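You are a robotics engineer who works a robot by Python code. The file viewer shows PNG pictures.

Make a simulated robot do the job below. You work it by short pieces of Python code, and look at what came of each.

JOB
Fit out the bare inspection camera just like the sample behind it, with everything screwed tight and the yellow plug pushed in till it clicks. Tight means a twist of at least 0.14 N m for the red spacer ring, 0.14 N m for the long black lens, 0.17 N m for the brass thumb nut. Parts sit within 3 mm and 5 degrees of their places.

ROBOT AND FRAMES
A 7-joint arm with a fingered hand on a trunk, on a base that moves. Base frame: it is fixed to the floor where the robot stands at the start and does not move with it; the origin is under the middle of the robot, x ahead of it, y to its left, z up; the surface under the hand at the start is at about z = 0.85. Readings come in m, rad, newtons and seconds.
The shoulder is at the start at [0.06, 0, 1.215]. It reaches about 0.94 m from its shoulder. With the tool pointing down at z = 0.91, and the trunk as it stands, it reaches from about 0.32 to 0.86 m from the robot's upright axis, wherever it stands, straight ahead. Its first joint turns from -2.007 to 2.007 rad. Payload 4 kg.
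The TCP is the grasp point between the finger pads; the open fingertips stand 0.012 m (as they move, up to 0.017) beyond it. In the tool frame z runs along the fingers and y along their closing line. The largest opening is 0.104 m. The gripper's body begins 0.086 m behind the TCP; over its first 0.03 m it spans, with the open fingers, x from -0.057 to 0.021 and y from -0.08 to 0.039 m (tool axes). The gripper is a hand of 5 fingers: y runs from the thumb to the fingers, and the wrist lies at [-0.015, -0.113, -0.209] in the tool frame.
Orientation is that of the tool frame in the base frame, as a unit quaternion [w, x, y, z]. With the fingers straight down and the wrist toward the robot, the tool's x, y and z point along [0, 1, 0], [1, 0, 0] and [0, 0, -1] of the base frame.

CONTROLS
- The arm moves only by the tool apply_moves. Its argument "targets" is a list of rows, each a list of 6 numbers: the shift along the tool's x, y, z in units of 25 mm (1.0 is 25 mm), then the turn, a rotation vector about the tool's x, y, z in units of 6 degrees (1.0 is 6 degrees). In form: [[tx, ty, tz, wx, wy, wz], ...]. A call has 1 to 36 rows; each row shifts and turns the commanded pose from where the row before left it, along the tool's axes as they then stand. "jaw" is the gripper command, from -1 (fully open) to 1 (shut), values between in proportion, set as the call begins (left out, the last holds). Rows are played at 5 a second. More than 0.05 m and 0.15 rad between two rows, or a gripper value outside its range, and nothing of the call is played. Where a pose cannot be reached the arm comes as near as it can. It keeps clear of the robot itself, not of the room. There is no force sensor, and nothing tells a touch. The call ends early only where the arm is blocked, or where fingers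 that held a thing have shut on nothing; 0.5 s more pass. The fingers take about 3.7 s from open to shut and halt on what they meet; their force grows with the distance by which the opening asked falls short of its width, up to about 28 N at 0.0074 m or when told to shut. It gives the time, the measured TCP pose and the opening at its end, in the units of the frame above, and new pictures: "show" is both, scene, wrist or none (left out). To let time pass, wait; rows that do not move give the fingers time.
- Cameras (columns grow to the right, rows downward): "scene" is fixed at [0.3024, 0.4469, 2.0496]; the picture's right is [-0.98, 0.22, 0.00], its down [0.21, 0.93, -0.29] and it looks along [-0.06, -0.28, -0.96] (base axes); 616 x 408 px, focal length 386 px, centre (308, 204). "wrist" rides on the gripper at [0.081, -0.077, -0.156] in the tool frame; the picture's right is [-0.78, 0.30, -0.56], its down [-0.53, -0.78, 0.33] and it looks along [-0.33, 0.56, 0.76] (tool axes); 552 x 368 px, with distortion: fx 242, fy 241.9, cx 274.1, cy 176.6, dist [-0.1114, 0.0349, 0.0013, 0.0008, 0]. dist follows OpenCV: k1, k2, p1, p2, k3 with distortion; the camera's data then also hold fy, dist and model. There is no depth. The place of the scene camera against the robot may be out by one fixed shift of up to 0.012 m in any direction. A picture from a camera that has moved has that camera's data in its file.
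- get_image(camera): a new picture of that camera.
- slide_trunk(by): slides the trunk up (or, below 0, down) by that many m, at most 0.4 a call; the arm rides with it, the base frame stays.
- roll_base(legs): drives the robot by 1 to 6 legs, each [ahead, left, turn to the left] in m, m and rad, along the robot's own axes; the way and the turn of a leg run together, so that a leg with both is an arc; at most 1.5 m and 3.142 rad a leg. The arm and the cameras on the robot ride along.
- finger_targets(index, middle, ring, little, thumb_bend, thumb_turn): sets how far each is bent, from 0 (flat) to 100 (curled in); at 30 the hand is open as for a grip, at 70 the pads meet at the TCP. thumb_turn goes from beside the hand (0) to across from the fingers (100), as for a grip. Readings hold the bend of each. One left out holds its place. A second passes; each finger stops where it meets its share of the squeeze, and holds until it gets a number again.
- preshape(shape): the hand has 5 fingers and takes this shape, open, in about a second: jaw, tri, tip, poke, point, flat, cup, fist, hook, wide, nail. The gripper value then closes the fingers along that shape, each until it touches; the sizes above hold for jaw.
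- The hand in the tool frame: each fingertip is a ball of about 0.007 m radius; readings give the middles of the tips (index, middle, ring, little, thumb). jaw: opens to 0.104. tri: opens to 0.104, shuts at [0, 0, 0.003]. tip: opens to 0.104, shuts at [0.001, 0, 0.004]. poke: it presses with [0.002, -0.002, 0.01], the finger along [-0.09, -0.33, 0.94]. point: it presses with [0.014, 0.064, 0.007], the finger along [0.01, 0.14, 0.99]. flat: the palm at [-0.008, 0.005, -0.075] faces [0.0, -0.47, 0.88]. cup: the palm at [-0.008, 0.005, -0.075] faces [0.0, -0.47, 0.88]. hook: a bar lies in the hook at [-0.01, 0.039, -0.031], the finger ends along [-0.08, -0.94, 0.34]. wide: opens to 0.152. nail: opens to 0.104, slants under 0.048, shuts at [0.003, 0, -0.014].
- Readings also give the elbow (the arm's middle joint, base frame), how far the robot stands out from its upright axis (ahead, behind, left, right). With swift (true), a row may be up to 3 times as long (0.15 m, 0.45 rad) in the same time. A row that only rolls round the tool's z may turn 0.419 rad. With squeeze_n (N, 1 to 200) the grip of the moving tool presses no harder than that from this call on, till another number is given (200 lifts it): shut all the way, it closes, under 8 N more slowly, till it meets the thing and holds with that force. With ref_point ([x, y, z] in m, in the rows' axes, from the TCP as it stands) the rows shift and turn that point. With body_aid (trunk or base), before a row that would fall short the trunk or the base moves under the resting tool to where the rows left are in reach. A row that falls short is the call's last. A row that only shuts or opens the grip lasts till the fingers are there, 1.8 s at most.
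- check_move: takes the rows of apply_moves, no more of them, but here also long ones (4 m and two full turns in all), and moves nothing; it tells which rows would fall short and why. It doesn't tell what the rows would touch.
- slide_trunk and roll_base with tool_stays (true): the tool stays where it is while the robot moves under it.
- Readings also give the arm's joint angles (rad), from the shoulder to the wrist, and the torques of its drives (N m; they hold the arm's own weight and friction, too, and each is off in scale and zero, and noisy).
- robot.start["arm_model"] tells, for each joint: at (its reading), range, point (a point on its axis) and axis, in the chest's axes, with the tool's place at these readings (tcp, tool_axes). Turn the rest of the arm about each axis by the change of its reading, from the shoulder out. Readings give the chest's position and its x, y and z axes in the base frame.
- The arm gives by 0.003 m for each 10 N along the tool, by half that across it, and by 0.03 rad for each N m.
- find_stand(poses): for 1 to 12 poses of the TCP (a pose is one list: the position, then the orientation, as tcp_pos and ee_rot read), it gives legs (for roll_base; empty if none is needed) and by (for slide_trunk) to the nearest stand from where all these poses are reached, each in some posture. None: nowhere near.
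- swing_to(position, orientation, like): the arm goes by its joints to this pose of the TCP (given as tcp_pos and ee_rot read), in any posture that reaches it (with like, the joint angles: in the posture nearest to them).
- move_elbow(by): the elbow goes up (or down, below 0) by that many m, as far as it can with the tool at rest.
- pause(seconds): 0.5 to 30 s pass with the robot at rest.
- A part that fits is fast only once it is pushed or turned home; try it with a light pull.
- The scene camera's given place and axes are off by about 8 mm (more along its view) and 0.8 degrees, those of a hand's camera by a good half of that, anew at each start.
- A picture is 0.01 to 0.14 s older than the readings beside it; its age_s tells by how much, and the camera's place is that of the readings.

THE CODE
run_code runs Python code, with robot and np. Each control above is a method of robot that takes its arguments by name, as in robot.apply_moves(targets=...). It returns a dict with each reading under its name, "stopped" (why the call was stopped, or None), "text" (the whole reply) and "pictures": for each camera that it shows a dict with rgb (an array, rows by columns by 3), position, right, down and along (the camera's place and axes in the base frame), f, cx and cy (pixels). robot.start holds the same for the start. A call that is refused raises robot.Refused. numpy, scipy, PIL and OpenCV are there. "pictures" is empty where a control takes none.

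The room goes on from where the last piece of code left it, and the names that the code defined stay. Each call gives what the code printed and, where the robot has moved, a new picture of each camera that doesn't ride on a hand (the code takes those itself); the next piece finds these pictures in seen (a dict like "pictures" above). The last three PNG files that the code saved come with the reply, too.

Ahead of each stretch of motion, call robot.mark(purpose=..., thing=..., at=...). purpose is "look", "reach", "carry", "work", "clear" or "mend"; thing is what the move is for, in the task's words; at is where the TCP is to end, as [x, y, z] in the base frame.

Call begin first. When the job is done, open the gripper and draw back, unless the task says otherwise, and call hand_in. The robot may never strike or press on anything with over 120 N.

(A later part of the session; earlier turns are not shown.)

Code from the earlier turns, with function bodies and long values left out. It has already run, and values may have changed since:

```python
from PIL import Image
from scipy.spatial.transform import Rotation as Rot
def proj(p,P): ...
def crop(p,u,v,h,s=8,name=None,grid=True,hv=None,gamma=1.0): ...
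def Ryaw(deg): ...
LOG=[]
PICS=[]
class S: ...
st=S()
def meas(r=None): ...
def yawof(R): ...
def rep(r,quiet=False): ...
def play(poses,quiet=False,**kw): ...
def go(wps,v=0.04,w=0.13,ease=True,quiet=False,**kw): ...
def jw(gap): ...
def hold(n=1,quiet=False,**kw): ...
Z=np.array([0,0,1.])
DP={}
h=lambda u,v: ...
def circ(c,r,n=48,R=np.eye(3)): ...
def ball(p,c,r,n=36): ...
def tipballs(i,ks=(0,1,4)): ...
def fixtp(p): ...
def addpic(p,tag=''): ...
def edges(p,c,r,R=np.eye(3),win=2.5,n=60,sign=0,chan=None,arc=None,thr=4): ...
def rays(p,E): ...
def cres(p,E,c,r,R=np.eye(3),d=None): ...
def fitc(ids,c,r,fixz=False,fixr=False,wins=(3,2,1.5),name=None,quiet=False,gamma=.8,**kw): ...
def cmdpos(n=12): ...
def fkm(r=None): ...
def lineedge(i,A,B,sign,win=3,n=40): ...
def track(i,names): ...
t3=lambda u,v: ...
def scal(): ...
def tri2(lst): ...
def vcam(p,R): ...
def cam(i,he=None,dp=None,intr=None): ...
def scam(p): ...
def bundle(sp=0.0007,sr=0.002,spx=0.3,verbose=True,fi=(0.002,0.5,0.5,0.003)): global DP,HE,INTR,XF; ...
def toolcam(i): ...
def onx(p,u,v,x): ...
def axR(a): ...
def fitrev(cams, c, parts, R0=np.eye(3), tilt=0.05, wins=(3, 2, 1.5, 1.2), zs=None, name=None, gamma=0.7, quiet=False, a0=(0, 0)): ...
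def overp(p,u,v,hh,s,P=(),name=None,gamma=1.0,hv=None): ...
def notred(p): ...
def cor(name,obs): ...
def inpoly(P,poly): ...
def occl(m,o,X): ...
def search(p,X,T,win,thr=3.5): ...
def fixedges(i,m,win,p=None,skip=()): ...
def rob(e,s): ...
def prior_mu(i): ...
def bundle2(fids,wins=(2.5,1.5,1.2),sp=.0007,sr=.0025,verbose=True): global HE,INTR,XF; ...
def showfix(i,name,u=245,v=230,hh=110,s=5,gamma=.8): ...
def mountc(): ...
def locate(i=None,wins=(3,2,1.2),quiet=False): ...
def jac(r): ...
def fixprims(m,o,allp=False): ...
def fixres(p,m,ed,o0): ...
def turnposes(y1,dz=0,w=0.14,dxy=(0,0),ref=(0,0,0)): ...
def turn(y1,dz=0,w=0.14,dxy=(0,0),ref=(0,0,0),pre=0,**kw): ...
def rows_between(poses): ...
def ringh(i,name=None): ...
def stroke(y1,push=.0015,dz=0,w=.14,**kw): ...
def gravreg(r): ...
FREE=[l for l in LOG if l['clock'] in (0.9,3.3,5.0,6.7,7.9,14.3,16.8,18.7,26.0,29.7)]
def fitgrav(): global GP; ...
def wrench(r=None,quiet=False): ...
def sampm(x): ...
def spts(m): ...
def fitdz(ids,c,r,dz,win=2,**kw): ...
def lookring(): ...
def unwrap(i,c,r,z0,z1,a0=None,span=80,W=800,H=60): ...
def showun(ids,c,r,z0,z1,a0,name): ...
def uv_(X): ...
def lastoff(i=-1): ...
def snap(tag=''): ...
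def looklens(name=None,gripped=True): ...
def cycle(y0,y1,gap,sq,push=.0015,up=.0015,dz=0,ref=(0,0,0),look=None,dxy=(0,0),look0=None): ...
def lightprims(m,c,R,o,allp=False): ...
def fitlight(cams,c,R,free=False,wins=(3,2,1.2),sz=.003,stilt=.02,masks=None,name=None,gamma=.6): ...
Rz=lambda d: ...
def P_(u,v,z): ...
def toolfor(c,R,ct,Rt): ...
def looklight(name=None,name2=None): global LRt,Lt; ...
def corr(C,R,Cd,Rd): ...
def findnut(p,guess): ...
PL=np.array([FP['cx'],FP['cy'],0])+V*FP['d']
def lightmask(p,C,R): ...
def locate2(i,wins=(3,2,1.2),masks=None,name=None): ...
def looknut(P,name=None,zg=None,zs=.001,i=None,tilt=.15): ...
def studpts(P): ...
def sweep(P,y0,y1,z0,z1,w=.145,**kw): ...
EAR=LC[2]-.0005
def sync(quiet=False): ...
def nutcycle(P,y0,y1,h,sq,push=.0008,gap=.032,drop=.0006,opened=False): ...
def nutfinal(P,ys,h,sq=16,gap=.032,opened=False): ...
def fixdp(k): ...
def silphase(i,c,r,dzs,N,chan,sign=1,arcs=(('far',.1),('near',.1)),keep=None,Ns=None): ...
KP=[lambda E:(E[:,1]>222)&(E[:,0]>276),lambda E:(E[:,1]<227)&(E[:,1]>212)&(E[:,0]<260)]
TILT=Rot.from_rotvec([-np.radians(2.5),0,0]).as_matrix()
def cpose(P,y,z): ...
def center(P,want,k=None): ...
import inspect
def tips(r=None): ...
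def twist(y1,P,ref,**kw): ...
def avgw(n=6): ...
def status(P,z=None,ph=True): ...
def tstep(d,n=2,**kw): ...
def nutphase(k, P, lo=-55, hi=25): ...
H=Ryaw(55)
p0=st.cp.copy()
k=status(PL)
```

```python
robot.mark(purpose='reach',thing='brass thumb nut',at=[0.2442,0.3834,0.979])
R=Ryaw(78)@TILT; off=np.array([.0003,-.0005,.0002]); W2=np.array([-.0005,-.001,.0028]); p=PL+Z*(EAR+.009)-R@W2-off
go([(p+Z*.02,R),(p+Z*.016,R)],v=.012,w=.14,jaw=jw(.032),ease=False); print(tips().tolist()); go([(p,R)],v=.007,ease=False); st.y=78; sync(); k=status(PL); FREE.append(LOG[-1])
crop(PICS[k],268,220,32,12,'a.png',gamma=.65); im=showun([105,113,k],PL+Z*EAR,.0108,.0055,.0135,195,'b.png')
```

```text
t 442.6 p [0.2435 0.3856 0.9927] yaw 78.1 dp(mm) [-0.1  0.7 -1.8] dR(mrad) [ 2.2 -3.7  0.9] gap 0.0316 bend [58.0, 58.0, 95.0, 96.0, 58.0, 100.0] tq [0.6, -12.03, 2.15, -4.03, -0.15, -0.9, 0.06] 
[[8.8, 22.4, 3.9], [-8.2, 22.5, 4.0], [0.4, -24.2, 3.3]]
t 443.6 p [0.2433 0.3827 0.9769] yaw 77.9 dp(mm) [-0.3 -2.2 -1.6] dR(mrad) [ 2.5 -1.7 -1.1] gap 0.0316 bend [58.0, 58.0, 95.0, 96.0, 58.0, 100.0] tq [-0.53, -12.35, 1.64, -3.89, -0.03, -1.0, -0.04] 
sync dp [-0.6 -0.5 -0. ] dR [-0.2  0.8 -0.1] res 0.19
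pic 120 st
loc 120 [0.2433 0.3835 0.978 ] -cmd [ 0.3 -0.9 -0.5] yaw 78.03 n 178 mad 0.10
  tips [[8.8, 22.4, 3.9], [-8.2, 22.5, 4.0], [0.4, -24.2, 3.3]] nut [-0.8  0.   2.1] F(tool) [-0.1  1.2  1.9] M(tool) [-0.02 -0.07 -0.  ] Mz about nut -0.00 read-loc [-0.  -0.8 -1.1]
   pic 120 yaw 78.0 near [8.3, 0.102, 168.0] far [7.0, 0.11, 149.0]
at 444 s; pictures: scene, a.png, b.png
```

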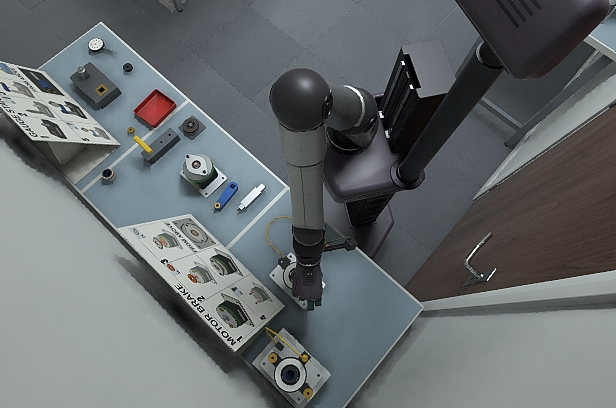

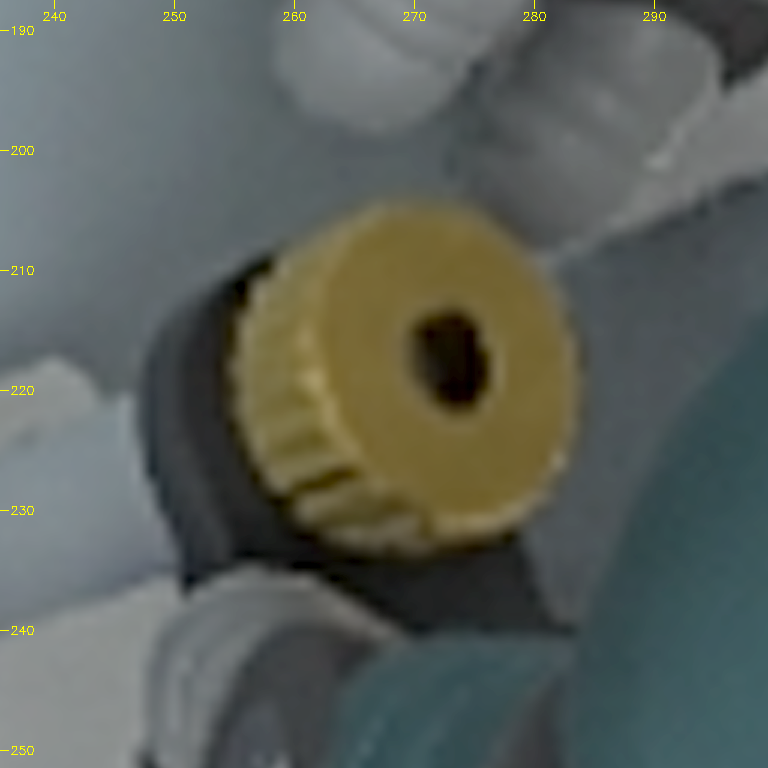

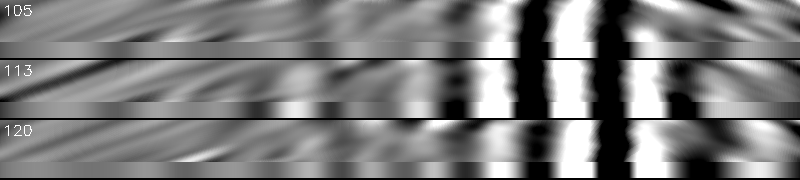

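```python
def flick(deg,n=2,**kw):
    p0,R0=st.cp.copy(),st.cR.copy(); st.y-=deg
    return play([(p0,R0@Rot.from_rotvec([0,0,np.radians(deg)*(j+1)/n]).as_matrix()) for j in range(n)],**kw)
def wt(r=None):
    r=r or st.r; w_=wrench(r,True); R=meas(r)[1]; print('  tips',tips(r).tolist(),'F(tool)',(R.T@w_[:3]).round(1),'M(tool)',(R.T@w_[3:]).round(2)); return np.r_[R.T@w_[:3],R.T@w_[3:]]
robot.mark(purpose='work',thing='brass thumb nut',at=[0.2442,0.3834,0.979])
play([(st.cp+st.cR@np.array([0,.0005,-.0007]),st.cR)]*2,jaw=1,squeeze_n=18); wt()
hold(1,jaw=1,squeeze_n=18); wt()
flick(40); wt(); k1=snap('twist')
hold(1,jaw=jw(.032)); wt(); FREE.append(LOG[-1]); sync(); locate2(k1); print(center(PL,np.zeros(3),k1)*1e3); nutphase(k1,PL); k=status(PL)
Image.fromarray(np.hstack([crop(PICS[j],268,220,28,12,gamma=.65) for j in (k1,k)])).save('a.png'); im=showun([108,111,112,120,k1,k],PL+Z*EAR,.0108,.0055,.0135,195,'b.png')
```

```text
t 445.7 p [0.2431 0.3848 0.9793] yaw 77.9 dp(mm) [ 0.  -0.   0.1] dR(mrad) [-1.1 -0.  -1. ] gap 0.0127 bend [68.0, 66.0, 100.0, 100.0, 63.0, 100.0] tq [1.21, -13.11, 0.83, -4.19, -0.08, -1.1, -0.14] 
  tips [[9.0, 10.4, 3.4], [-9.8, 13.3, 4.4], [4.1, -16.1, 3.2]] F(tool) [-2.7 -0.4 -0.6] M(tool) [-0.07 -0.02 -0.06]
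t 446.0 p [0.243  0.3848 0.9793] yaw 77.9 dp(mm) [-0.1 -0.   0.1] dR(mrad) [-1.1 -0.  -1. ] gap 0.0127 bend [69.0, 66.0, 100.0, 100.0, 63.0, 100.0] tq [1.07, -13.42, 0.73, -4.19, -0.1, -1.0, -0.2] 
  tips [[9.0, 10.4, 3.4], [-9.8, 13.3, 4.4], [4.1, -16.1, 3.2]] F(tool) [-2.8 -1.1 -1.5] M(tool) [-0.03 -0.03 -0.12]
t 447.2 p [0.2425 0.3859 0.9789] yaw 38.3 dp(mm) [-0.6  1.1 -0.3] dR(mrad) [2.2 4.2 5.5] gap 0.0119 bend [70.0, 64.0, 100.0, 100.0, 63.0, 100.0] tq [1.91, -12.21, -3.2, -1.91, 0.24, -1.22, -0.11] 
  tips [[9.3, 7.9, 2.5], [-9.9, 14.5, 4.8], [-5.7, -13.2, 1.6]] F(tool) [-5.8 -1.2 -2. ] M(tool) [-0.01 -0.04  0.13]
pic 121 twist
t 448.6 p [0.2434 0.3827 0.9789] yaw 38.1 dp(mm) [ 0.3 -2.1 -0.3] dR(mrad) [-3.1  2.4  2.8] gap 0.0323 bend [57.0, 57.0, 95.0, 97.0, 58.0, 100.0] tq [0.3, -12.82, -0.62, -3.81, -0.16, -0.87, 0.03] 
  tips [[9.0, 24.3, 4.2], [-9.1, 22.9, 4.1], [-0.2, -24.2, 2.8]] F(tool) [-0.  -0.1 -0.3] M(tool) [0.   0.02 0.01]
sync dp [-0.1 -0.3  0. ] dR [ 0.1 -0.1  0.1] res 0.17
loc 121 [0.2415 0.3849 0.9787] -cmd [-1.6  0.1 -0.5] yaw 38.21 n 117 mad 0.08
[-2.9525  1.0617  2.7776]
   pic 121 yaw 38.2 near [7.2, 0.123, 57.0] far [7.9, 0.112, 61.0]
pic 122 st
loc 122 [0.2426 0.3827 0.9788] -cmd [-0.4 -1.8 -0.4] yaw 38.10 n 114 mad 0.11
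  tips [[9.0, 24.3, 4.2], [-9.1, 22.9, 4.1], [-0.2, -24.2, 2.8]] nut [-0.6  1.6  3. ] F(tool) [-0.  -0.1 -0.3] M(tool) [0.   0.02 0.01] Mz about nut 0.01 read-loc [ 0.8 -0.   0.1]
   pic 122 yaw 38.1 near [7.1, 0.072, 164.0] far [5.9, 0.083, 138.0]
at 449 s; pictures: scene, a.png, b.png
```

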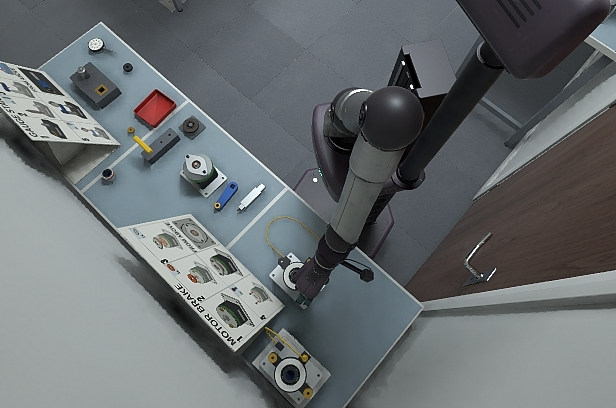

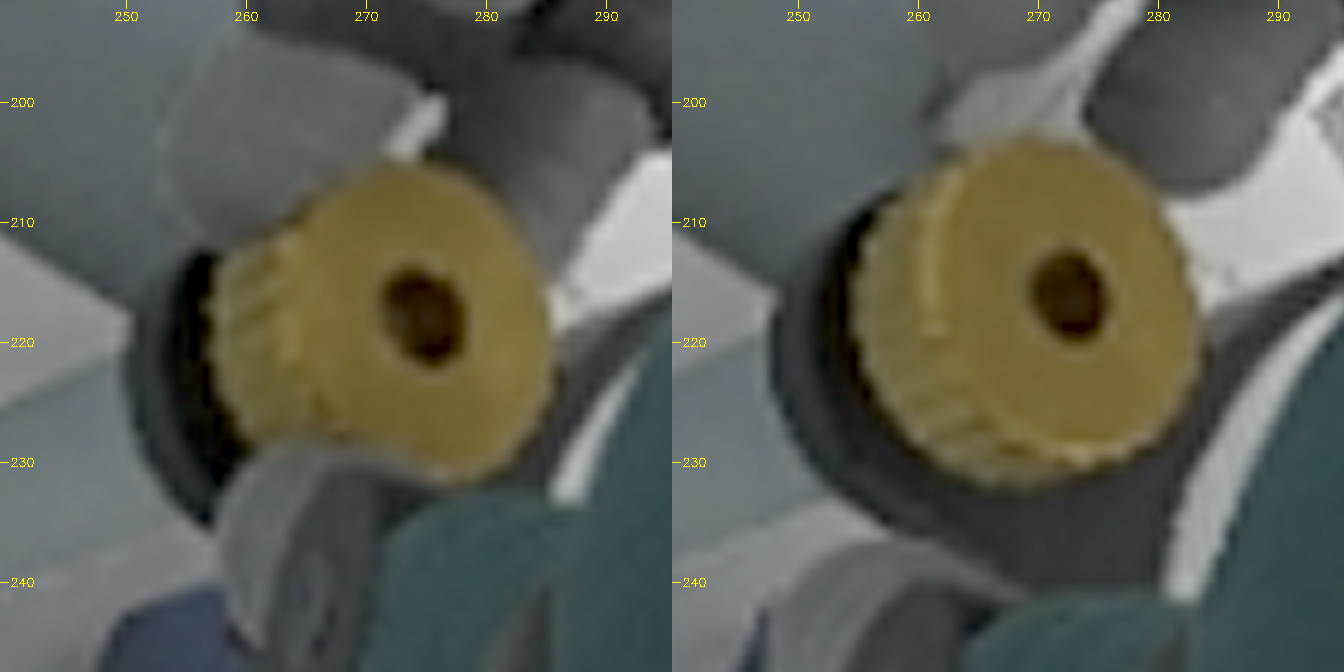

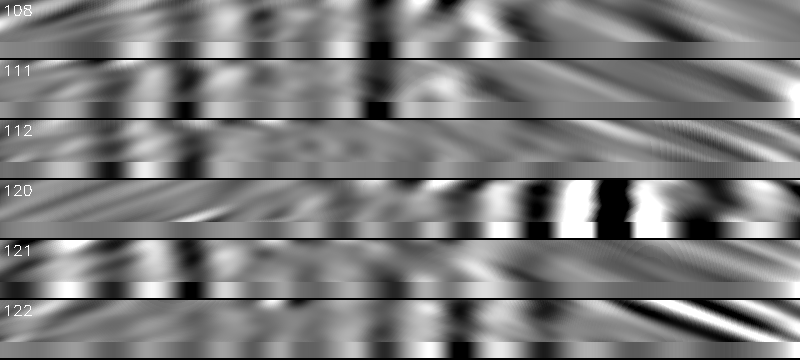

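```python
print([k for k in PICS[100].keys()])
ids=list(range(86,106))
for k in ids:
    p=PICS[k]; print(k,p.get('tag'),p.get('clock'),p.get('t'),end=' ')
    try:
        if np.allclose(DP[k],prior_mu(k)): locate2(k)
        nutphase(k,PL)
    except Exception as e: print(e)
im=showun(ids,PL+Z*EAR,.0108,.0055,.0135,160,'b.png')
for L in LOG:
    if 345<L['clock']<416: print(L['clock'],'%.0f'%yawof(L['cR']),'lag %.1f'%(np.radians(yawof(meas(L)[1])-yawof(L['cR']))*1e3),L['finger_gap'],end=''); wt(L)
```

```text
['position', 'right', 'down', 'along', 'f', 'cx', 'cy', 'fy', 'dist', 'model', 'age_s', 'rgb', 'tp', 'tR', 'tips', 'tag', 'q', 'tp_read', 'cp', 'cR']
86 nut None None    pic 86 yaw 45.0 near [5.0, 0.118, 55.0] far [6.1, 0.089, 86.0]
87 nut None None    pic 87 yaw -22.1 near [0.7, 0.116, 56.0] far [12.8, 0.078, 74.0]
88 nut None None    pic 88 yaw -180.0 near [13.8, 0.099, 136.0] far [0.4, 0.091, 192.0]
89 grip None None    pic 89 yaw -180.0 near [14.8, 0.084, 58.0] far [2.1, 0.044, 75.0]
90 nut None None    pic 90 yaw 112.1 near [11.2, 0.205, 48.0] far [13.5, 0.073, 77.0]
91 nut None None    pic 91 yaw 45.0 near [3.3, 0.118, 49.0] far [4.8, 0.125, 77.0]
92 nut None None    pic 92 yaw -21.7 near [3.7, 0.093, 54.0] far [0.2, 0.129, 73.0]
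93 nut None None    pic 93 yaw 59.9 near [2.7, 0.108, 146.0] far [2.2, 0.058, 186.0]
94 grip None None    pic 94 yaw 60.0 near [0.9, 0.07, 85.0] far [1.1, 0.127, 58.0]
95 nut None None    pic 95 yaw 37.7 near [1.5, 0.105, 74.0] far [1.1, 0.102, 51.0]
96 nut None None    pic 96 yaw 15.3 near [1.1, 0.066, 75.0] far [12.7, 0.095, 52.0]
97 nut None None    pic 97 yaw 9.4 near [11.5, 0.115, 73.0] far [1.2, 0.096, 48.0]
98 nut None None    pic 98 yaw 3.4 near [9.2, 0.08, 74.0] far [7.3, 0.06, 50.0]
99 twist None None    pic 99 yaw -4.8 near [5.1, 0.112, 65.0] far [2.6, 0.097, 64.0]
100 twist None None    pic 100 yaw -12.8 near [6.7, 0.094, 94.0] far [nan, 0.0, 16.0]
101 nut None None    pic 101 yaw 99.9 near [7.4, 0.087, 163.0] far [7.9, 0.045, 184.0]
102 grip None None    pic 102 yaw 99.9 near [7.6, 0.066, 88.0] far [13.3, 0.142, 47.0]
103 open None None    pic 103 yaw 99.9 near [7.5, 0.14, 108.0] far [8.8, 0.022, 157.0]
104 open None None    pic 104 yaw 71.9 near [6.2, 0.112, 102.0] far [7.1, 0.12, 145.0]
105 now None None    pic 105 yaw 71.9 near [6.5, 0.108, 102.0] far [7.4, 0.088, 145.0]
348.1 -180 lag 0.0 0.0307  tips [[8.9, 23.1, 3.6], [-9.2, 24.3, 4.0], [-0.1, -23.7, 2.8]] F(tool) [-0.1 -0.  -0.5] M(tool) [-0.04  0.06 -0.06]
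349.9 -180 lag 6278.7 0.0039  tips [[13.7, 9.4, 4.8], [-7.4, 4.8, 2.6], [-7.7, -7.5, -0.1]] F(tool) [13.9 -4.4 -2.9] M(tool) [ 0.07  0.08 -0.08]
352.8 112 lag 8.5 0.0001  tips [[6.6, -5.4, 0.9], [-8.5, 13.5, 8.2], [-5.1, 13.2, -7.4]] F(tool) [-12.3  -8.1   0.5] M(tool) [ 0.   -0.02  0.07]
355.5 45 lag 5.8 0.0001  tips [[6.9, -6.7, 1.3], [-8.5, 13.5, 8.2], [-5.2, 14.2, -7.5]] F(tool) [-14.5  -5.3  -2.1] M(tool) [-0.03 -0.02  0.08]
358.0 -22 lag 16.9 0.0001  tips [[4.4, -8.8, -1.5], [-5.3, 12.8, 9.0], [-3.2, 12.2, -6.2]] F(tool) [-23.1  -4.   -0. ] M(tool) [-0.05 -0.15  0.19]
359.7 -22 lag 2.9 0.0342  tips [[9.0, 24.3, 3.9], [-9.5, 25.0, 3.9], [-0.4, -25.6, 3.0]] F(tool) [-0.7  0.2 -0.7] M(tool) [ 0.08  0.03 -0.06]
365.4 -180 lag 6280.4 0.0341  tips [[9.0, 24.3, 3.9], [-9.5, 25.0, 3.9], [-0.4, -25.6, 3.0]] F(tool) [0.1 0.2 0.2] M(tool) [0.06 0.02 0.06]
367.4 -180 lag 6282.8 0.012  tips [[9.0, 8.8, 3.1], [-7.9, 12.1, 3.9], [0.5, -17.2, 3.8]] F(tool) [-1.4  0.2 -0.7] M(tool) [-0.01 -0.    0.02]
370.2 112 lag -1.7 0.0121  tips [[9.0, 10.1, 4.2], [-8.0, 11.4, 2.6], [0.5, -17.2, 3.8]] F(tool) [-3.2 -2.3 -5.2] M(tool) [-0.05 -0.1   0.1 ]
373.1 45 lag -0.5 0.0116  tips [[10.4, 8.9, 4.4], [-10.4, 12.4, 3.2], [0.0, -16.4, 2.7]] F(tool) [-2.1 -0.5 -3. ] M(tool) [-0.06 -0.04  0.11]
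375.9 -22 lag -3.1 0.0122  tips [[9.3, 8.9, 4.1], [-9.5, 10.7, 2.9], [0.1, -17.1, 2.7]] F(tool) [-3.3  0.4 -2.1] M(tool) [-0.02 -0.02  0.05]
377.8 -22 lag -3.2 0.0332  tips [[8.3, 22.5, 3.9], [-8.3, 22.8, 3.2], [-0.6, -25.3, 2.9]] F(tool) [-0.1 -0.1 -0.8] M(tool) [ 0.03  0.01 -0.01]
383.9 -180 lag 6283.2 0.0329  tips [[8.3, 22.5, 3.9], [-8.3, 22.8, 3.2], [-0.6, -25.3, 2.9]] F(tool) [-0.1 -0.1 -0.5] M(tool) [0.03 0.01 0.05]
385.8 -180 lag 6282.0 0.0126  tips [[9.7, 9.4, 4.3], [-8.4, 11.4, 3.3], [0.1, -16.7, 3.2]] F(tool) [-0.7  0.8 -2.7] M(tool) [0.03 0.01 0.01]
388.5 112 lag 2.6 0.0115  tips [[10.0, 8.7, 4.1], [-9.5, 12.0, 4.2], [0.8, -15.8, 3.0]] F(tool) [-1.6 -3.4 -1.5] M(tool) [-0.01 -0.04  0.07]
391.6 45 lag -0.5 0.0114  tips [[10.0, 8.7, 4.1], [-9.5, 12.0, 4.2], [1.3, -16.6, 2.6]] F(tool) [-1.   2.1 -0.6] M(tool) [-0.    0.02 -0.01]
394.1 -22 lag 6.9 0.0115  tips [[8.6, 7.8, 2.7], [-9.5, 12.0, 4.2], [-1.2, -16.5, 1.7]] F(tool) [-1.1  2.6  0.6] M(tool) [-0.02 -0.03  0.1 ]
395.5 -22 lag 2.1 0.0364  tips [[8.4, 22.2, 4.2], [-8.0, 27.7, 2.8], [0.1, -24.1, 3.2]] F(tool) [0.3 0.1 1.2] M(tool) [-0.02  0.01 -0.02]
398.5 60 lag -2.2 0.0338  tips [[8.4, 22.2, 4.2], [-7.6, 22.9, 3.7], [0.1, -24.1, 3.2]] F(tool) [ 0.1 -0.  -0.2] M(tool) [ 0.01  0.05 -0.02]
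400.6 60 lag -2.9 0.0144  tips [[8.3, 12.8, 4.2], [-8.4, 10.9, 3.4], [0.5, -16.7, 1.7]] F(tool) [-0.7 -0.2 -0.8] M(tool) [-0.01 -0.    0.01]
402.2 38 lag 3.3 0.0128  tips [[9.2, 10.0, 3.1], [-9.0, 10.8, 4.0], [-1.4, -15.9, 1.7]] F(tool) [ 1.7  2.4 -1.3] M(tool) [ 0.01 -0.06  0.05]
403.6 15 lag 4.8 0.0126  tips [[9.2, 10.0, 3.1], [-10.5, 9.5, 2.6], [-2.7, -16.3, 2.4]] F(tool) [ 1.3  2.2 -3.3] M(tool) [ 0.06 -0.01  0.07]
404.5 9 lag 5.8 0.0126  tips [[9.2, 10.0, 3.1], [-10.5, 9.5, 2.6], [-2.3, -15.7, 1.6]] F(tool) [1.5 3.  2.1] M(tool) [-0.   -0.06  0.11]
405.2 3 lag 7.0 0.0123  tips [[9.2, 10.0, 3.1], [-10.5, 9.5, 2.6], [-2.3, -15.7, 1.6]] F(tool) [3.2 3.  1.7] M(tool) [ 0.04 -0.03  0.07]
405.8 -5 lag 3.8 0.0123  tips [[9.2, 10.0, 3.1], [-10.5, 9.5, 2.6], [-0.6, -16.1, 2.3]] F(tool) [2.5 2.6 1.5] M(tool) [-0.01 -0.03  0.21]
406.6 -13 lag 4.3 0.008  tips [[9.1, 6.9, 2.6], [-10.7, 7.9, 2.6], [12.3, 0.8, -3.5]] F(tool) [-3.7 -6.4  0.4] M(tool) [ 0.08 -0.03  0.06]
408.0 -13 lag 3.8 0.0316  tips [[9.1, 23.1, 4.1], [-9.1, 22.8, 4.4], [0.0, -24.7, 2.5]] F(tool) [-0.3 -0.  -0.7] M(tool) [ 0.02  0.01 -0.03]
412.0 100 lag -2.3 0.0337  tips [[9.1, 23.1, 4.1], [-9.1, 22.8, 4.4], [-3.1, -24.7, 1.8]] F(tool) [ 0.3 -1.   0.8] M(tool) [-0.01  0.01 -0.05]
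413.4 100 lag -3.2 0.014  tips [[9.0, 13.2, 3.5], [-8.9, 12.1, 3.8], [-2.1, -15.0, 3.2]] F(tool) [1.2 0.1 1.1] M(tool) [-0.02 -0.03  0.01]
415.9 100 lag -5.3 0.026  tips [[8.3, 20.1, 3.3], [-8.8, 20.0, 4.3], [-1.0, -22.8, 3.8]] F(tool) [ 2.2 -0.3  7.8] M(tool) [-0.01 -0.    0.08]
at 449 s; pictures: b.png
```

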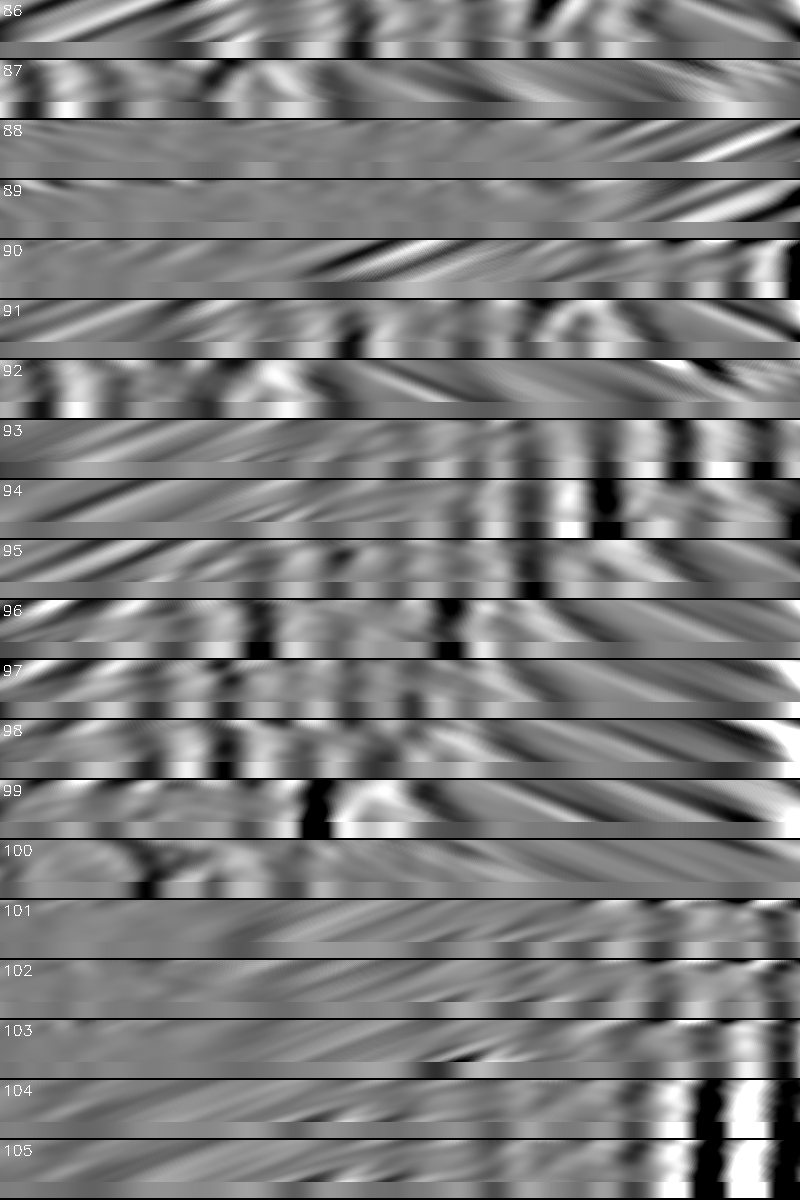

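```python
for L in LOG:
    if 20<L['clock']<250 and L['finger_gap']<.06:
        w_=wrench(L,True); R=meas(L)[1]; f=R.T@w_[:3]; m=R.T@w_[3:]; T=tips(L)
        print('%.1f y%4.0f z%.4f lag%5.1f g%.1f'%(L['clock'],yawof(L['cR']),L['cp'][2],np.radians((yawof(R)-yawof(L['cR'])+180)%360-180)*1e3,L['finger_gap']*1e3),T[:,:2].ravel().tolist(),'F',f.round(1).tolist(),'Mz %.2f'%m[2])
```

```text
20.3 y  90 z0.9288 lag  0.0 g27.4 [8.1, 19.9, -9.4, 19.3, -0.4, -23.9] F [-2.0, 2.6, 3.1] Mz 0.04
20.9 y  90 z0.9258 lag -4.0 g27.4 [9.1, 19.6, -9.0, 18.8, -0.4, -23.9] F [-2.3, 2.4, 9.3] Mz -0.09
24.5 y -18 z0.9258 lag  6.0 g27.5 [8.7, 19.1, -9.5, 19.8, -0.4, -23.9] F [5.1, -0.1, 6.9] Mz 0.01
26.0 y -18 z0.9258 lag  4.8 g44.3 [9.0, 29.2, -9.5, 29.1, -0.2, -29.8] F [-0.2, -0.1, -0.5] Mz -0.01
29.7 y  90 z0.9273 lag -0.0 g44.3 [9.0, 29.2, -9.5, 29.1, -0.2, -29.8] F [-0.2, -0.2, 0.2] Mz 0.00
31.3 y  90 z0.9273 lag -4.0 g28.0 [8.6, 21.2, -8.9, 20.2, 1.1, -22.7] F [0.6, -0.5, -1.3] Mz 0.06
35.2 y -20 z0.9258 lag  0.9 g28.6 [9.1, 19.7, -8.7, 20.4, 1.1, -22.7] F [2.9, -1.0, 1.6] Mz 0.10
36.6 y -20 z0.9258 lag  3.7 g44.9 [8.4, 29.7, -8.9, 29.0, -0.2, -30.2] F [-0.0, -0.0, -0.3] Mz -0.00
40.4 y  90 z0.9273 lag -2.0 g44.9 [8.4, 29.7, -8.9, 29.0, -0.2, -30.2] F [-0.2, 0.7, 1.1] Mz -0.05
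42.1 y  90 z0.9273 lag -2.0 g28.3 [8.2, 20.0, -9.1, 19.1, 0.5, -24.1] F [0.5, -0.5, -0.1] Mz 0.01
46.1 y -20 z0.9258 lag -3.6 g26.6 [8.2, 20.0, -9.1, 19.1, -0.5, -23.4] F [3.5, -2.8, 1.0] Mz 0.04
46.7 y -20 z0.9283 lag -3.6 g26.6 [8.2, 20.0, -9.1, 19.1, -0.5, -23.4] F [3.8, -1.6, -1.6] Mz -0.03
48.1 y -20 z0.9283 lag -1.9 g44.2 [7.9, 29.6, -8.4, 30.3, 0.2, -29.6] F [-0.0, 0.1, -0.1] Mz -0.01
51.9 y  90 z0.9278 lag  0.0 g44.2 [7.9, 29.6, -8.4, 30.3, 0.2, -29.6] F [-0.4, 0.2, 0.9] Mz 0.02
53.5 y  90 z0.9278 lag  0.0 g27.6 [9.1, 20.3, -9.3, 19.7, -0.5, -24.2] F [0.6, 0.0, -0.5] Mz 0.02
57.4 y -20 z0.9253 lag  0.9 g27.3 [7.5, 19.6, -9.3, 19.7, 1.6, -22.5] F [3.8, -0.7, 2.9] Mz 0.10
58.8 y -20 z0.9253 lag -1.9 g44.4 [7.9, 29.0, -9.8, 28.4, 0.6, -30.8] F [-0.3, -0.3, -1.1] Mz 0.01
62.5 y  90 z0.9271 lag -2.0 g44.4 [7.9, 29.0, -9.8, 28.4, 0.6, -30.8] F [-0.1, -0.1, 0.1] Mz 0.02
64.2 y  90 z0.9271 lag -4.0 g27.5 [9.0, 19.1, -9.0, 18.8, -0.2, -24.0] F [-0.2, -0.5, -1.0] Mz -0.03
68.1 y -20 z0.9251 lag  0.9 g27.3 [9.0, 19.1, -8.1, 20.6, 1.2, -23.2] F [4.8, -2.1, 3.6] Mz 0.02
69.5 y -20 z0.9251 lag  3.7 g44.5 [9.9, 29.3, -8.8, 29.4, 0.2, -30.4] F [-0.0, -0.0, -0.2] Mz -0.00
73.3 y  90 z0.9266 lag  0.0 g44.2 [9.9, 29.3, -8.8, 29.4, 0.2, -30.4] F [-0.1, 0.1, 0.7] Mz 0.02
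74.9 y  90 z0.9266 lag -2.0 g27.5 [9.2, 20.8, -8.7, 20.1, 0.8, -23.3] F [0.8, -0.9, -1.2] Mz 0.03
78.8 y -20 z0.9251 lag -1.9 g27.3 [9.2, 20.8, -8.7, 20.1, 0.8, -23.3] F [2.9, -1.3, 3.7] Mz 0.03
80.3 y -20 z0.9251 lag -0.8 g43.0 [8.5, 29.5, -8.9, 28.9, -0.9, -30.2] F [0.1, 0.1, -0.6] Mz -0.01
84.1 y  90 z0.9261 lag  0.0 g43.0 [8.5, 29.5, -8.9, 28.9, -0.9, -30.2] F [-0.3, 0.2, 0.7] Mz 0.01
86.0 y  90 z0.9261 lag -2.0 g25.8 [8.8, 19.4, -8.9, 17.3, -0.5, -24.8] F [0.5, -3.2, -1.5] Mz 0.01
90.1 y -20 z0.9251 lag  0.9 g25.2 [8.2, 19.4, -8.9, 17.3, -0.5, -24.8] F [1.8, -2.0, -2.4] Mz 0.01
91.5 y -20 z0.9251 lag  3.7 g44.2 [9.0, 29.5, -8.4, 28.8, 0.2, -29.8] F [0.0, -0.2, -0.7] Mz 0.00
95.4 y  90 z0.9261 lag -0.0 g44.2 [9.0, 29.5, -8.4, 28.8, 0.2, -29.8] F [0.0, -0.4, -0.1] Mz -0.00
97.1 y  90 z0.9261 lag -0.0 g27.2 [7.6, 19.9, -7.6, 19.5, 0.0, -25.3] F [0.2, -0.6, -0.4] Mz 0.02
101.1 y -20 z0.9251 lag  0.9 g28.3 [9.2, 20.3, -8.7, 19.9, -1.6, -24.0] F [2.6, -3.8, 2.2] Mz 0.02
102.5 y -20 z0.9251 lag  0.9 g44.4 [8.7, 29.6, -8.0, 28.0, -0.1, -30.1] F [0.2, 0.0, -0.4] Mz -0.00
106.3 y  90 z0.9259 lag  0.0 g43.4 [8.7, 29.6, -9.6, 28.9, -0.1, -30.1] F [-0.2, -0.0, 0.6] Mz 0.02
108.0 y  90 z0.9259 lag  0.0 g28.0 [9.2, 21.7, -9.5, 19.8, -0.6, -22.4] F [-0.2, 1.5, -1.1] Mz 0.02
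112.0 y -20 z0.9249 lag  0.9 g28.5 [7.9, 21.0, -9.5, 19.8, -1.3, -23.1] F [4.9, -0.3, 0.3] Mz 0.05
113.5 y -20 z0.9249 lag  0.9 g44.2 [8.6, 28.9, -8.1, 29.5, 0.2, -29.6] F [0.1, 0.2, -0.1] Mz -0.00
117.3 y  90 z0.9257 lag  2.0 g44.1 [8.6, 28.9, -8.1, 29.5, 0.2, -29.6] F [0.1, -0.2, 0.2] Mz 0.02
119.0 y  90 z0.9257 lag  0.0 g28.2 [8.8, 20.5, -8.3, 19.5, 0.0, -22.6] F [0.6, -0.5, -1.6] Mz -0.02
123.1 y -20 z0.9247 lag  3.7 g26.7 [8.1, 19.4, -8.5, 20.2, 1.2, -22.2] F [-1.3, -2.6, 1.2] Mz 0.09
125.3 y -20 z0.9247 lag  0.9 g45.1 [7.6, 29.2, -8.6, 28.1, 1.2, -29.7] F [0.3, 0.5, 0.9] Mz -0.03
127.0 y  10 z0.9242 lag -3.2 g45.1 [7.9, 29.0, -8.6, 28.1, 1.2, -29.7] F [-0.3, 1.2, 0.8] Mz 0.01
128.9 y  10 z0.9242 lag -0.4 g27.9 [7.8, 19.1, -9.1, 19.5, 0.2, -23.0] F [0.2, 0.5, -2.1] Mz 0.04
130.8 y -20 z0.9237 lag  9.2 g25.1 [9.9, 17.5, -9.5, 19.8, -4.3, -23.5] F [-2.2, 0.4, -2.4] Mz 0.25
132.4 y -20 z0.9237 lag  3.7 g50.4 [9.1, 32.3, -9.0, 32.3, -0.5, -32.7] F [0.1, -0.0, -0.4] Mz 0.00
136.5 y  80 z0.9350 lag -1.7 g50.4 [9.1, 32.3, -9.0, 32.3, -0.5, -32.7] F [-0.0, 0.1, 0.9] Mz -0.02
138.4 y 115 z0.9134 lag  5.1 g50.4 [9.1, 32.3, -9.0, 32.3, -0.5, -32.7] F [-0.2, -0.4, 0.4] Mz 0.02
138.9 y 115 z0.9134 lag  3.2 g50.4 [9.1, 32.3, -9.0, 32.3, -0.5, -32.7] F [-0.0, -0.2, -0.7] Mz 0.04
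140.9 y 115 z0.8909 lag  3.2 g50.4 [9.1, 32.3, -9.0, 32.3, -0.5, -32.7] F [-0.3, 0.7, 1.6] Mz 0.06
142.7 y 115 z0.8909 lag  3.2 g27.3 [7.6, 21.1, -9.0, 19.9, 0.0, -23.9] F [-0.1, -1.3, -2.0] Mz 0.02
146.2 y-172 z0.9811 lag -0.8 g29.0 [9.4, 20.4, -7.8, 20.0, 0.8, -22.4] F [-0.6, 0.4, -1.2] Mz 0.02
147.4 y-172 z0.9694 lag -2.4 g28.9 [9.4, 20.4, -7.9, 19.1, -0.8, -23.9] F [0.6, 2.3, 6.0] Mz -0.05
153.8 y -42 z0.9694 lag  4.6 g28.8 [9.4, 20.4, -8.0, 19.4, -0.8, -23.9] F [-0.3, -0.9, 3.4] Mz 0.07
155.3 y -42 z0.9694 lag  0.9 g44.8 [9.3, 29.0, -8.2, 29.1, -0.1, -29.5] F [-0.5, -0.7, -2.0] Mz 0.02
161.9 y-172 z0.9704 lag -2.3 g44.8 [9.3, 29.0, -8.2, 29.1, -0.1, -29.5] F [0.1, 0.0, 0.2] Mz 0.06
163.7 y-172 z0.9704 lag  0.5 g26.4 [8.9, 19.3, -9.3, 18.5, -0.1, -25.4] F [0.1, -1.2, -0.0] Mz 0.02
170.4 y -42 z0.9684 lag  0.9 g28.1 [8.9, 19.3, -9.3, 18.5, -0.5, -24.1] F [-1.6, -1.9, 2.7] Mz 0.04
171.8 y -42 z0.9684 lag  2.8 g44.9 [8.1, 28.8, -9.5, 30.7, -0.4, -29.5] F [0.3, 0.0, -0.7] Mz 0.00
178.3 y-172 z0.9709 lag  0.5 g44.9 [8.1, 28.8, -9.5, 30.7, -0.4, -29.5] F [-0.2, 0.2, 0.2] Mz -0.09
180.0 y-172 z0.9709 lag -0.8 g27.4 [9.0, 20.0, -7.2, 19.9, -0.4, -24.2] F [0.7, -0.3, -0.1] Mz -0.04
186.8 y -42 z0.9689 lag  0.1 g26.7 [9.0, 20.0, -9.0, 18.7, 1.2, -24.5] F [-4.5, -0.4, 1.7] Mz 0.01
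188.8 y -42 z0.9689 lag  0.9 g43.6 [9.0, 30.0, -7.9, 29.6, -0.4, -29.9] F [0.4, 0.3, -1.0] Mz -0.06
195.2 y-172 z0.9704 lag -2.3 g43.8 [9.0, 30.0, -7.9, 29.6, -0.4, -29.9] F [-0.0, -0.6, -0.5] Mz -0.07
197.4 y-172 z0.9704 lag -2.3 g29.4 [8.6, 21.4, -8.9, 20.9, 0.3, -22.2] F [-0.9, -0.9, -1.3] Mz -0.01
204.1 y -42 z0.9690 lag  0.9 g27.2 [9.0, 18.8, -8.0, 20.6, 0.0, -24.4] F [-3.0, 4.0, -2.8] Mz 0.10
206.2 y -42 z0.9690 lag  0.9 g44.6 [9.0, 28.9, -8.5, 29.3, -0.6, -30.4] F [0.8, 0.7, 0.9] Mz -0.03
207.9 y -12 z0.9675 lag  1.2 g44.6 [9.0, 28.9, -8.5, 29.3, -0.6, -30.4] F [-0.7, -0.8, -2.0] Mz -0.00
209.6 y -12 z0.9675 lag -0.3 g28.1 [8.7, 20.4, -8.8, 18.1, 0.3, -24.6] F [0.1, 0.3, -1.7] Mz -0.01
211.4 y -42 z0.9672 lag  7.2 g25.2 [9.8, 19.5, -10.1, 17.8, -1.5, -24.0] F [0.8, 1.2, -0.3] Mz 0.12
212.0 y -42 z0.9672 lag  2.8 g23.4 [9.8, 19.5, -9.5, 17.8, -1.2, -24.4] F [1.7, 1.2, -1.1] Mz 0.01
213.2 y -52 z0.9672 lag  4.9 g23.1 [9.8, 19.5, -9.5, 17.8, -0.3, -22.7] F [4.1, 0.5, -1.6] Mz 0.13
213.7 y -52 z0.9672 lag  4.9 g23.4 [8.2, 19.3, -9.5, 17.8, -1.1, -23.9] F [4.3, 0.6, -0.8] Mz 0.06
214.2 y -52 z0.9672 lag  4.9 g23.4 [8.2, 19.3, -9.5, 17.8, -1.1, -23.9] F [4.1, 0.2, -1.0] Mz 0.02
215.7 y -52 z0.9672 lag  3.0 g45.2 [8.7, 29.3, -8.8, 30.4, 0.1, -29.7] F [-0.1, 0.4, -0.1] Mz -0.05
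241.7 y  80 z0.9010 lag  4.3 g40.5 [8.3, 26.8, -8.5, 27.6, 0.0, -28.6] F [-0.3, 0.3, 0.9] Mz -0.01
243.6 y  80 z0.8598 lag  2.3 g40.5 [8.3, 26.8, -8.5, 27.6, 0.0, -28.6] F [-0.4, 0.6, 0.7] Mz -0.06
245.5 y  80 z0.8606 lag  2.3 g13.8 [7.9, 11.7, -9.0, 13.5, -0.3, -17.3] F [-0.2, -0.1, 0.3] Mz 0.03
249.4 y 180 z0.9940 lag  0.0 g13.2 [7.9, 11.7, -9.0, 13.5, -0.4, -15.9] F [0.1, -0.2, -0.2] Mz -0.07
at 449 s; pictures: none, as the robot has not moved
```

```python
robot.mark(purpose='reach',thing='brass thumb nut',at=[0.2442,0.3834,0.979])
rep(robot.preshape(shape='tip')); print(st.r['fingertips']); wt(); sync()
hold(1,jaw=jw(.032)); print(st.r['fingertips'])
T=tips(); xm=(T[0,0]+T[2,0])/2*1e-3
R=Ryaw(55)@TILT; off=np.array([.0003,-.0009,-.0003]); W2=np.array([xm,-.0003,.003]); p=PL+Z*(EAR+.009)-R@W2-off
go([(p,R)],ease=False); st.y=55; sync(); k=status(PL); FREE.append(LOG[-1])
crop(PICS[k],268,220,40,12,'a.png',gamma=.65);
```

```text
t 449.5 p [0.2412 0.3837 0.9792] yaw 38.0 dp(mm) [-1.8 -0.9 -0. ] dR(mrad) [-1.4  1.6  0.9] gap 0.0931 bend [31.0, 90.0, 95.0, 96.0, 33.0, 97.0] tq [-0.23, -12.04, -1.03, -3.95, -0.06, -0.87, -0.04] 
[[0.0003, 0.0568, 0.0029], [-0.0096, -0.0039, -0.0423], [-0.0243, -0.0069, -0.0564], [-0.0364, -0.0076, -0.0624], [-0.0002, -0.0591, 0.0019]]
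  tips [[0.3, 56.8, 2.9], [-9.6, -3.9, -42.3], [-0.2, -59.1, 1.9]] F(tool) [-0.   0.7  1.6] M(tool) [-0.01 -0.06  0.  ]
sync dp [0.1 0.  0.9] dR [0.6 0.  0.3] res 0.19
t 452.8 p [0.244  0.3835 0.9787] yaw 38.1 dp(mm) [ 0.9 -1.1 -1.4] dR(mrad) [-2.9  4.3  2.4] gap 0.0291 bend [57.0, 93.0, 95.0, 96.0, 59.0, 100.0] tq [0.15, -12.96, -0.71, -3.76, -0.16, -0.87, 0.02] 
[[-0.0002, 0.0233, 0.0036], [-0.0092, -0.0042, -0.0469], [-0.0246, -0.0074, -0.0551], [-0.0376, -0.0076, -0.0613], [0.0003, -0.0231, 0.0027]]
t 454.0 p [0.2438 0.3848 0.9774] yaw 54.9 dp(mm) [-0.2  0.4 -1.8] dR(mrad) [-3.1  2.2 -1. ] gap 0.0312 bend [57.0, 93.0, 95.0, 96.0, 58.0, 100.0] tq [0.22, -12.39, 0.46, -4.03, -0.14, -0.82, 0.07] 
sync dp [-0.1  0.1 -1.1] dR [-0.2 -0.7 -0.3] res 0.21
pic 123 st
loc 123 [0.2427 0.3845 0.9772] -cmd [-1.2 -0.1 -0.9] yaw 54.93 n 144 mad 0.08
  tips [[-0.2, 23.3, 3.6], [-9.2, -4.2, -46.9], [0.1, -24.3, 3.0]] nut [-1.8 -0.1  1.3] F(tool) [0.5 0.6 1.4] M(tool) [0.02 0.03 0.02] Mz about nut 0.02 read-loc [1.1 0.3 0.2]
   pic 123 yaw 54.9 near [8.3, 0.084, 166.0] far [6.1, 0.072, 171.0]
at 454 s; pictures: scene, a.png
```

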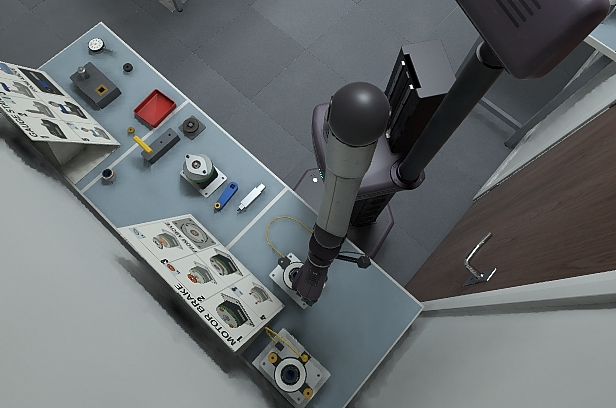

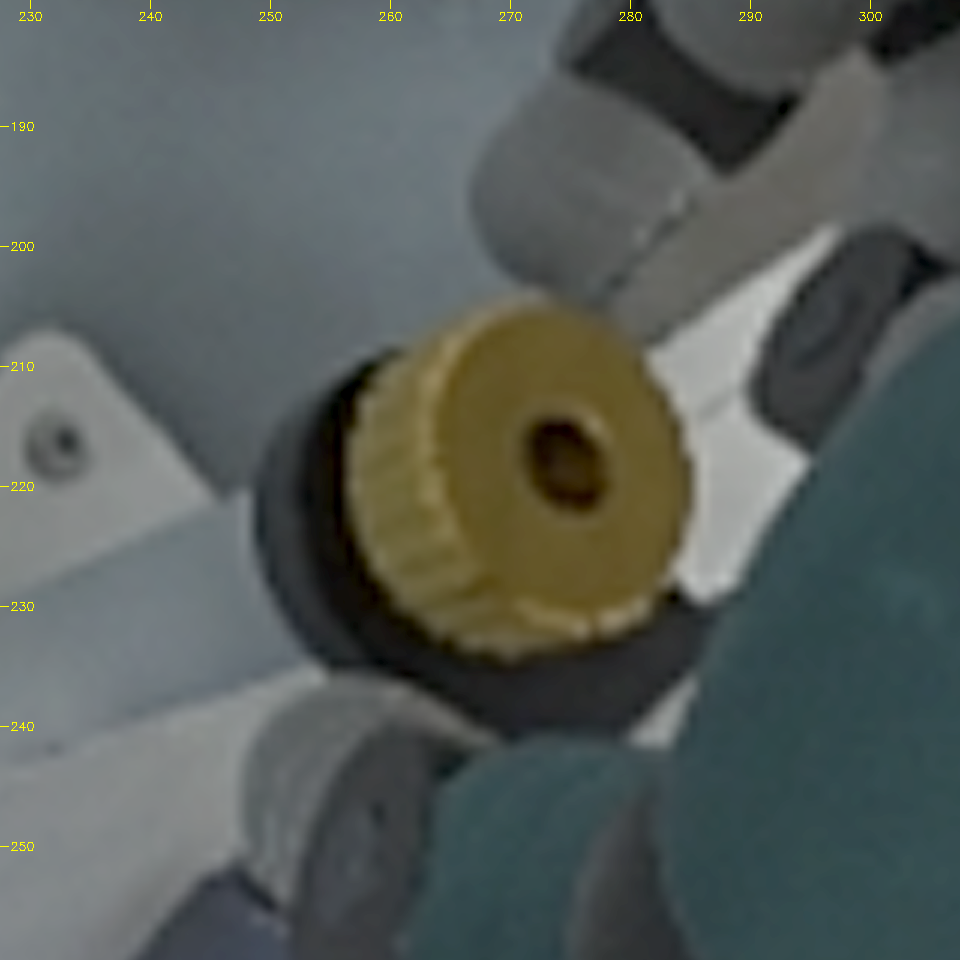

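```python
robot.mark(purpose='work',thing='brass thumb nut',at=[0.2442,0.3834,0.979])
tstep([-1.8,0,-1.3],1); k=status(PL); n=center(PL,np.zeros(3))*1e3; ids=[k]
if abs(n[0]-.2)<1.0:
    hold(1,jaw=1,squeeze_n=18); wt(); ids.append(snap('grip')); T=tips()
    if abs(T[2,0])<3 and abs(T[0,0])<3:
        flick(16,1); wt(); ids.append(snap('twist'))
    for j in ids[1:]: locate2(j); print(center(PL,np.zeros(3),j)*1e3); nutphase(j,PL)
Image.fromarray(np.hstack([crop(PICS[j],268,220,28,9,gamma=.65) for j in ids])).save('a.png'); im=showun([122]+ids,PL+Z*EAR,.0108,.0055,.0135,195,'b.png')
```

```text
t 454.6 p [0.2456 0.3851 0.9789] yaw 54.8 dp(mm) [ 0.2  1.6 -0.5] dR(mrad) [-4.1 -0.9 -2.7] gap 0.0312 bend [57.0, 93.0, 95.0, 96.0, 58.0, 100.0] tq [0.47, -13.16, 0.46, -3.8, -0.18, -0.8, 0.07] 
pic 124 st
loc 124 [0.2447 0.3832 0.9785] -cmd [-0.7 -0.3 -0.9] yaw 54.89 n 144 mad 0.08
  tips [[-0.2, 23.3, 3.6], [-9.2, -4.2, -46.9], [0.1, -24.3, 3.0]] nut [ 0.5 -0.3  2.6] F(tool) [ 0.1 -1.  -1.6] M(tool) [0.03 0.06 0.  ] Mz about nut 0.00 read-loc [0.9 1.9 0.4]
   pic 124 yaw 54.9 near [7.4, 0.068, 167.0] far [8.5, 0.058, 168.0]
t 456.2 p [0.2461 0.3855 0.9787] yaw 54.8 dp(mm) [ 0.7  2.  -0.7] dR(mrad) [-4.1 -0.9 -2.7] gap 0.0141 bend [64.0, 98.0, 100.0, 100.0, 63.0, 100.0] tq [-0.45, -12.67, 0.64, -2.8, -0.12, -0.47, -0.01] 
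  tips [[0.1, 13.9, 4.3], [-8.6, -3.2, -54.5], [0.0, -16.1, 2.5]] F(tool) [ 0.5 -2.8 -1.5] M(tool) [-0.   -0.02 -0.01]
pic 125 grip
t 457.1 p [0.2442 0.385  0.9789] yaw 39.2 dp(mm) [-1.2  1.5 -0.5] dR(mrad) [2.4 3.1 3.4] gap 0.0134 bend [64.0, 100.0, 100.0, 100.0, 63.0, 100.0] tq [-0.44, -12.43, -0.75, -2.57, 0.02, -0.63, -0.02] 
  tips [[0.1, 13.9, 4.3], [-7.5, -2.8, -59.4], [-2.2, -16.0, 2.1]] F(tool) [-0.9 -2.7 -1.3] M(tool) [-0.05 -0.06  0.08]
pic 126 twist
loc 125 [0.2452 0.3836 0.9784] -cmd [-0.2  0.1 -1. ] yaw 54.88 n 141 mad 0.09
[ 0.7086 -0.8331  2.4578]
   pic 125 yaw 54.9 near [7.1, 0.091, 86.0] far [5.7, 0.109, 106.0]
loc 126 [0.2442 0.3843 0.9784] -cmd [-1.2  0.7 -0.9] yaw 39.24 n 121 mad 0.09
[-0.7245 -0.6339  2.4973]
   pic 126 yaw 39.2 near [6.3, 0.074, 84.0] far [4.1, 0.098, 112.0]
at 457 s; pictures: scene, a.png, b.png
```

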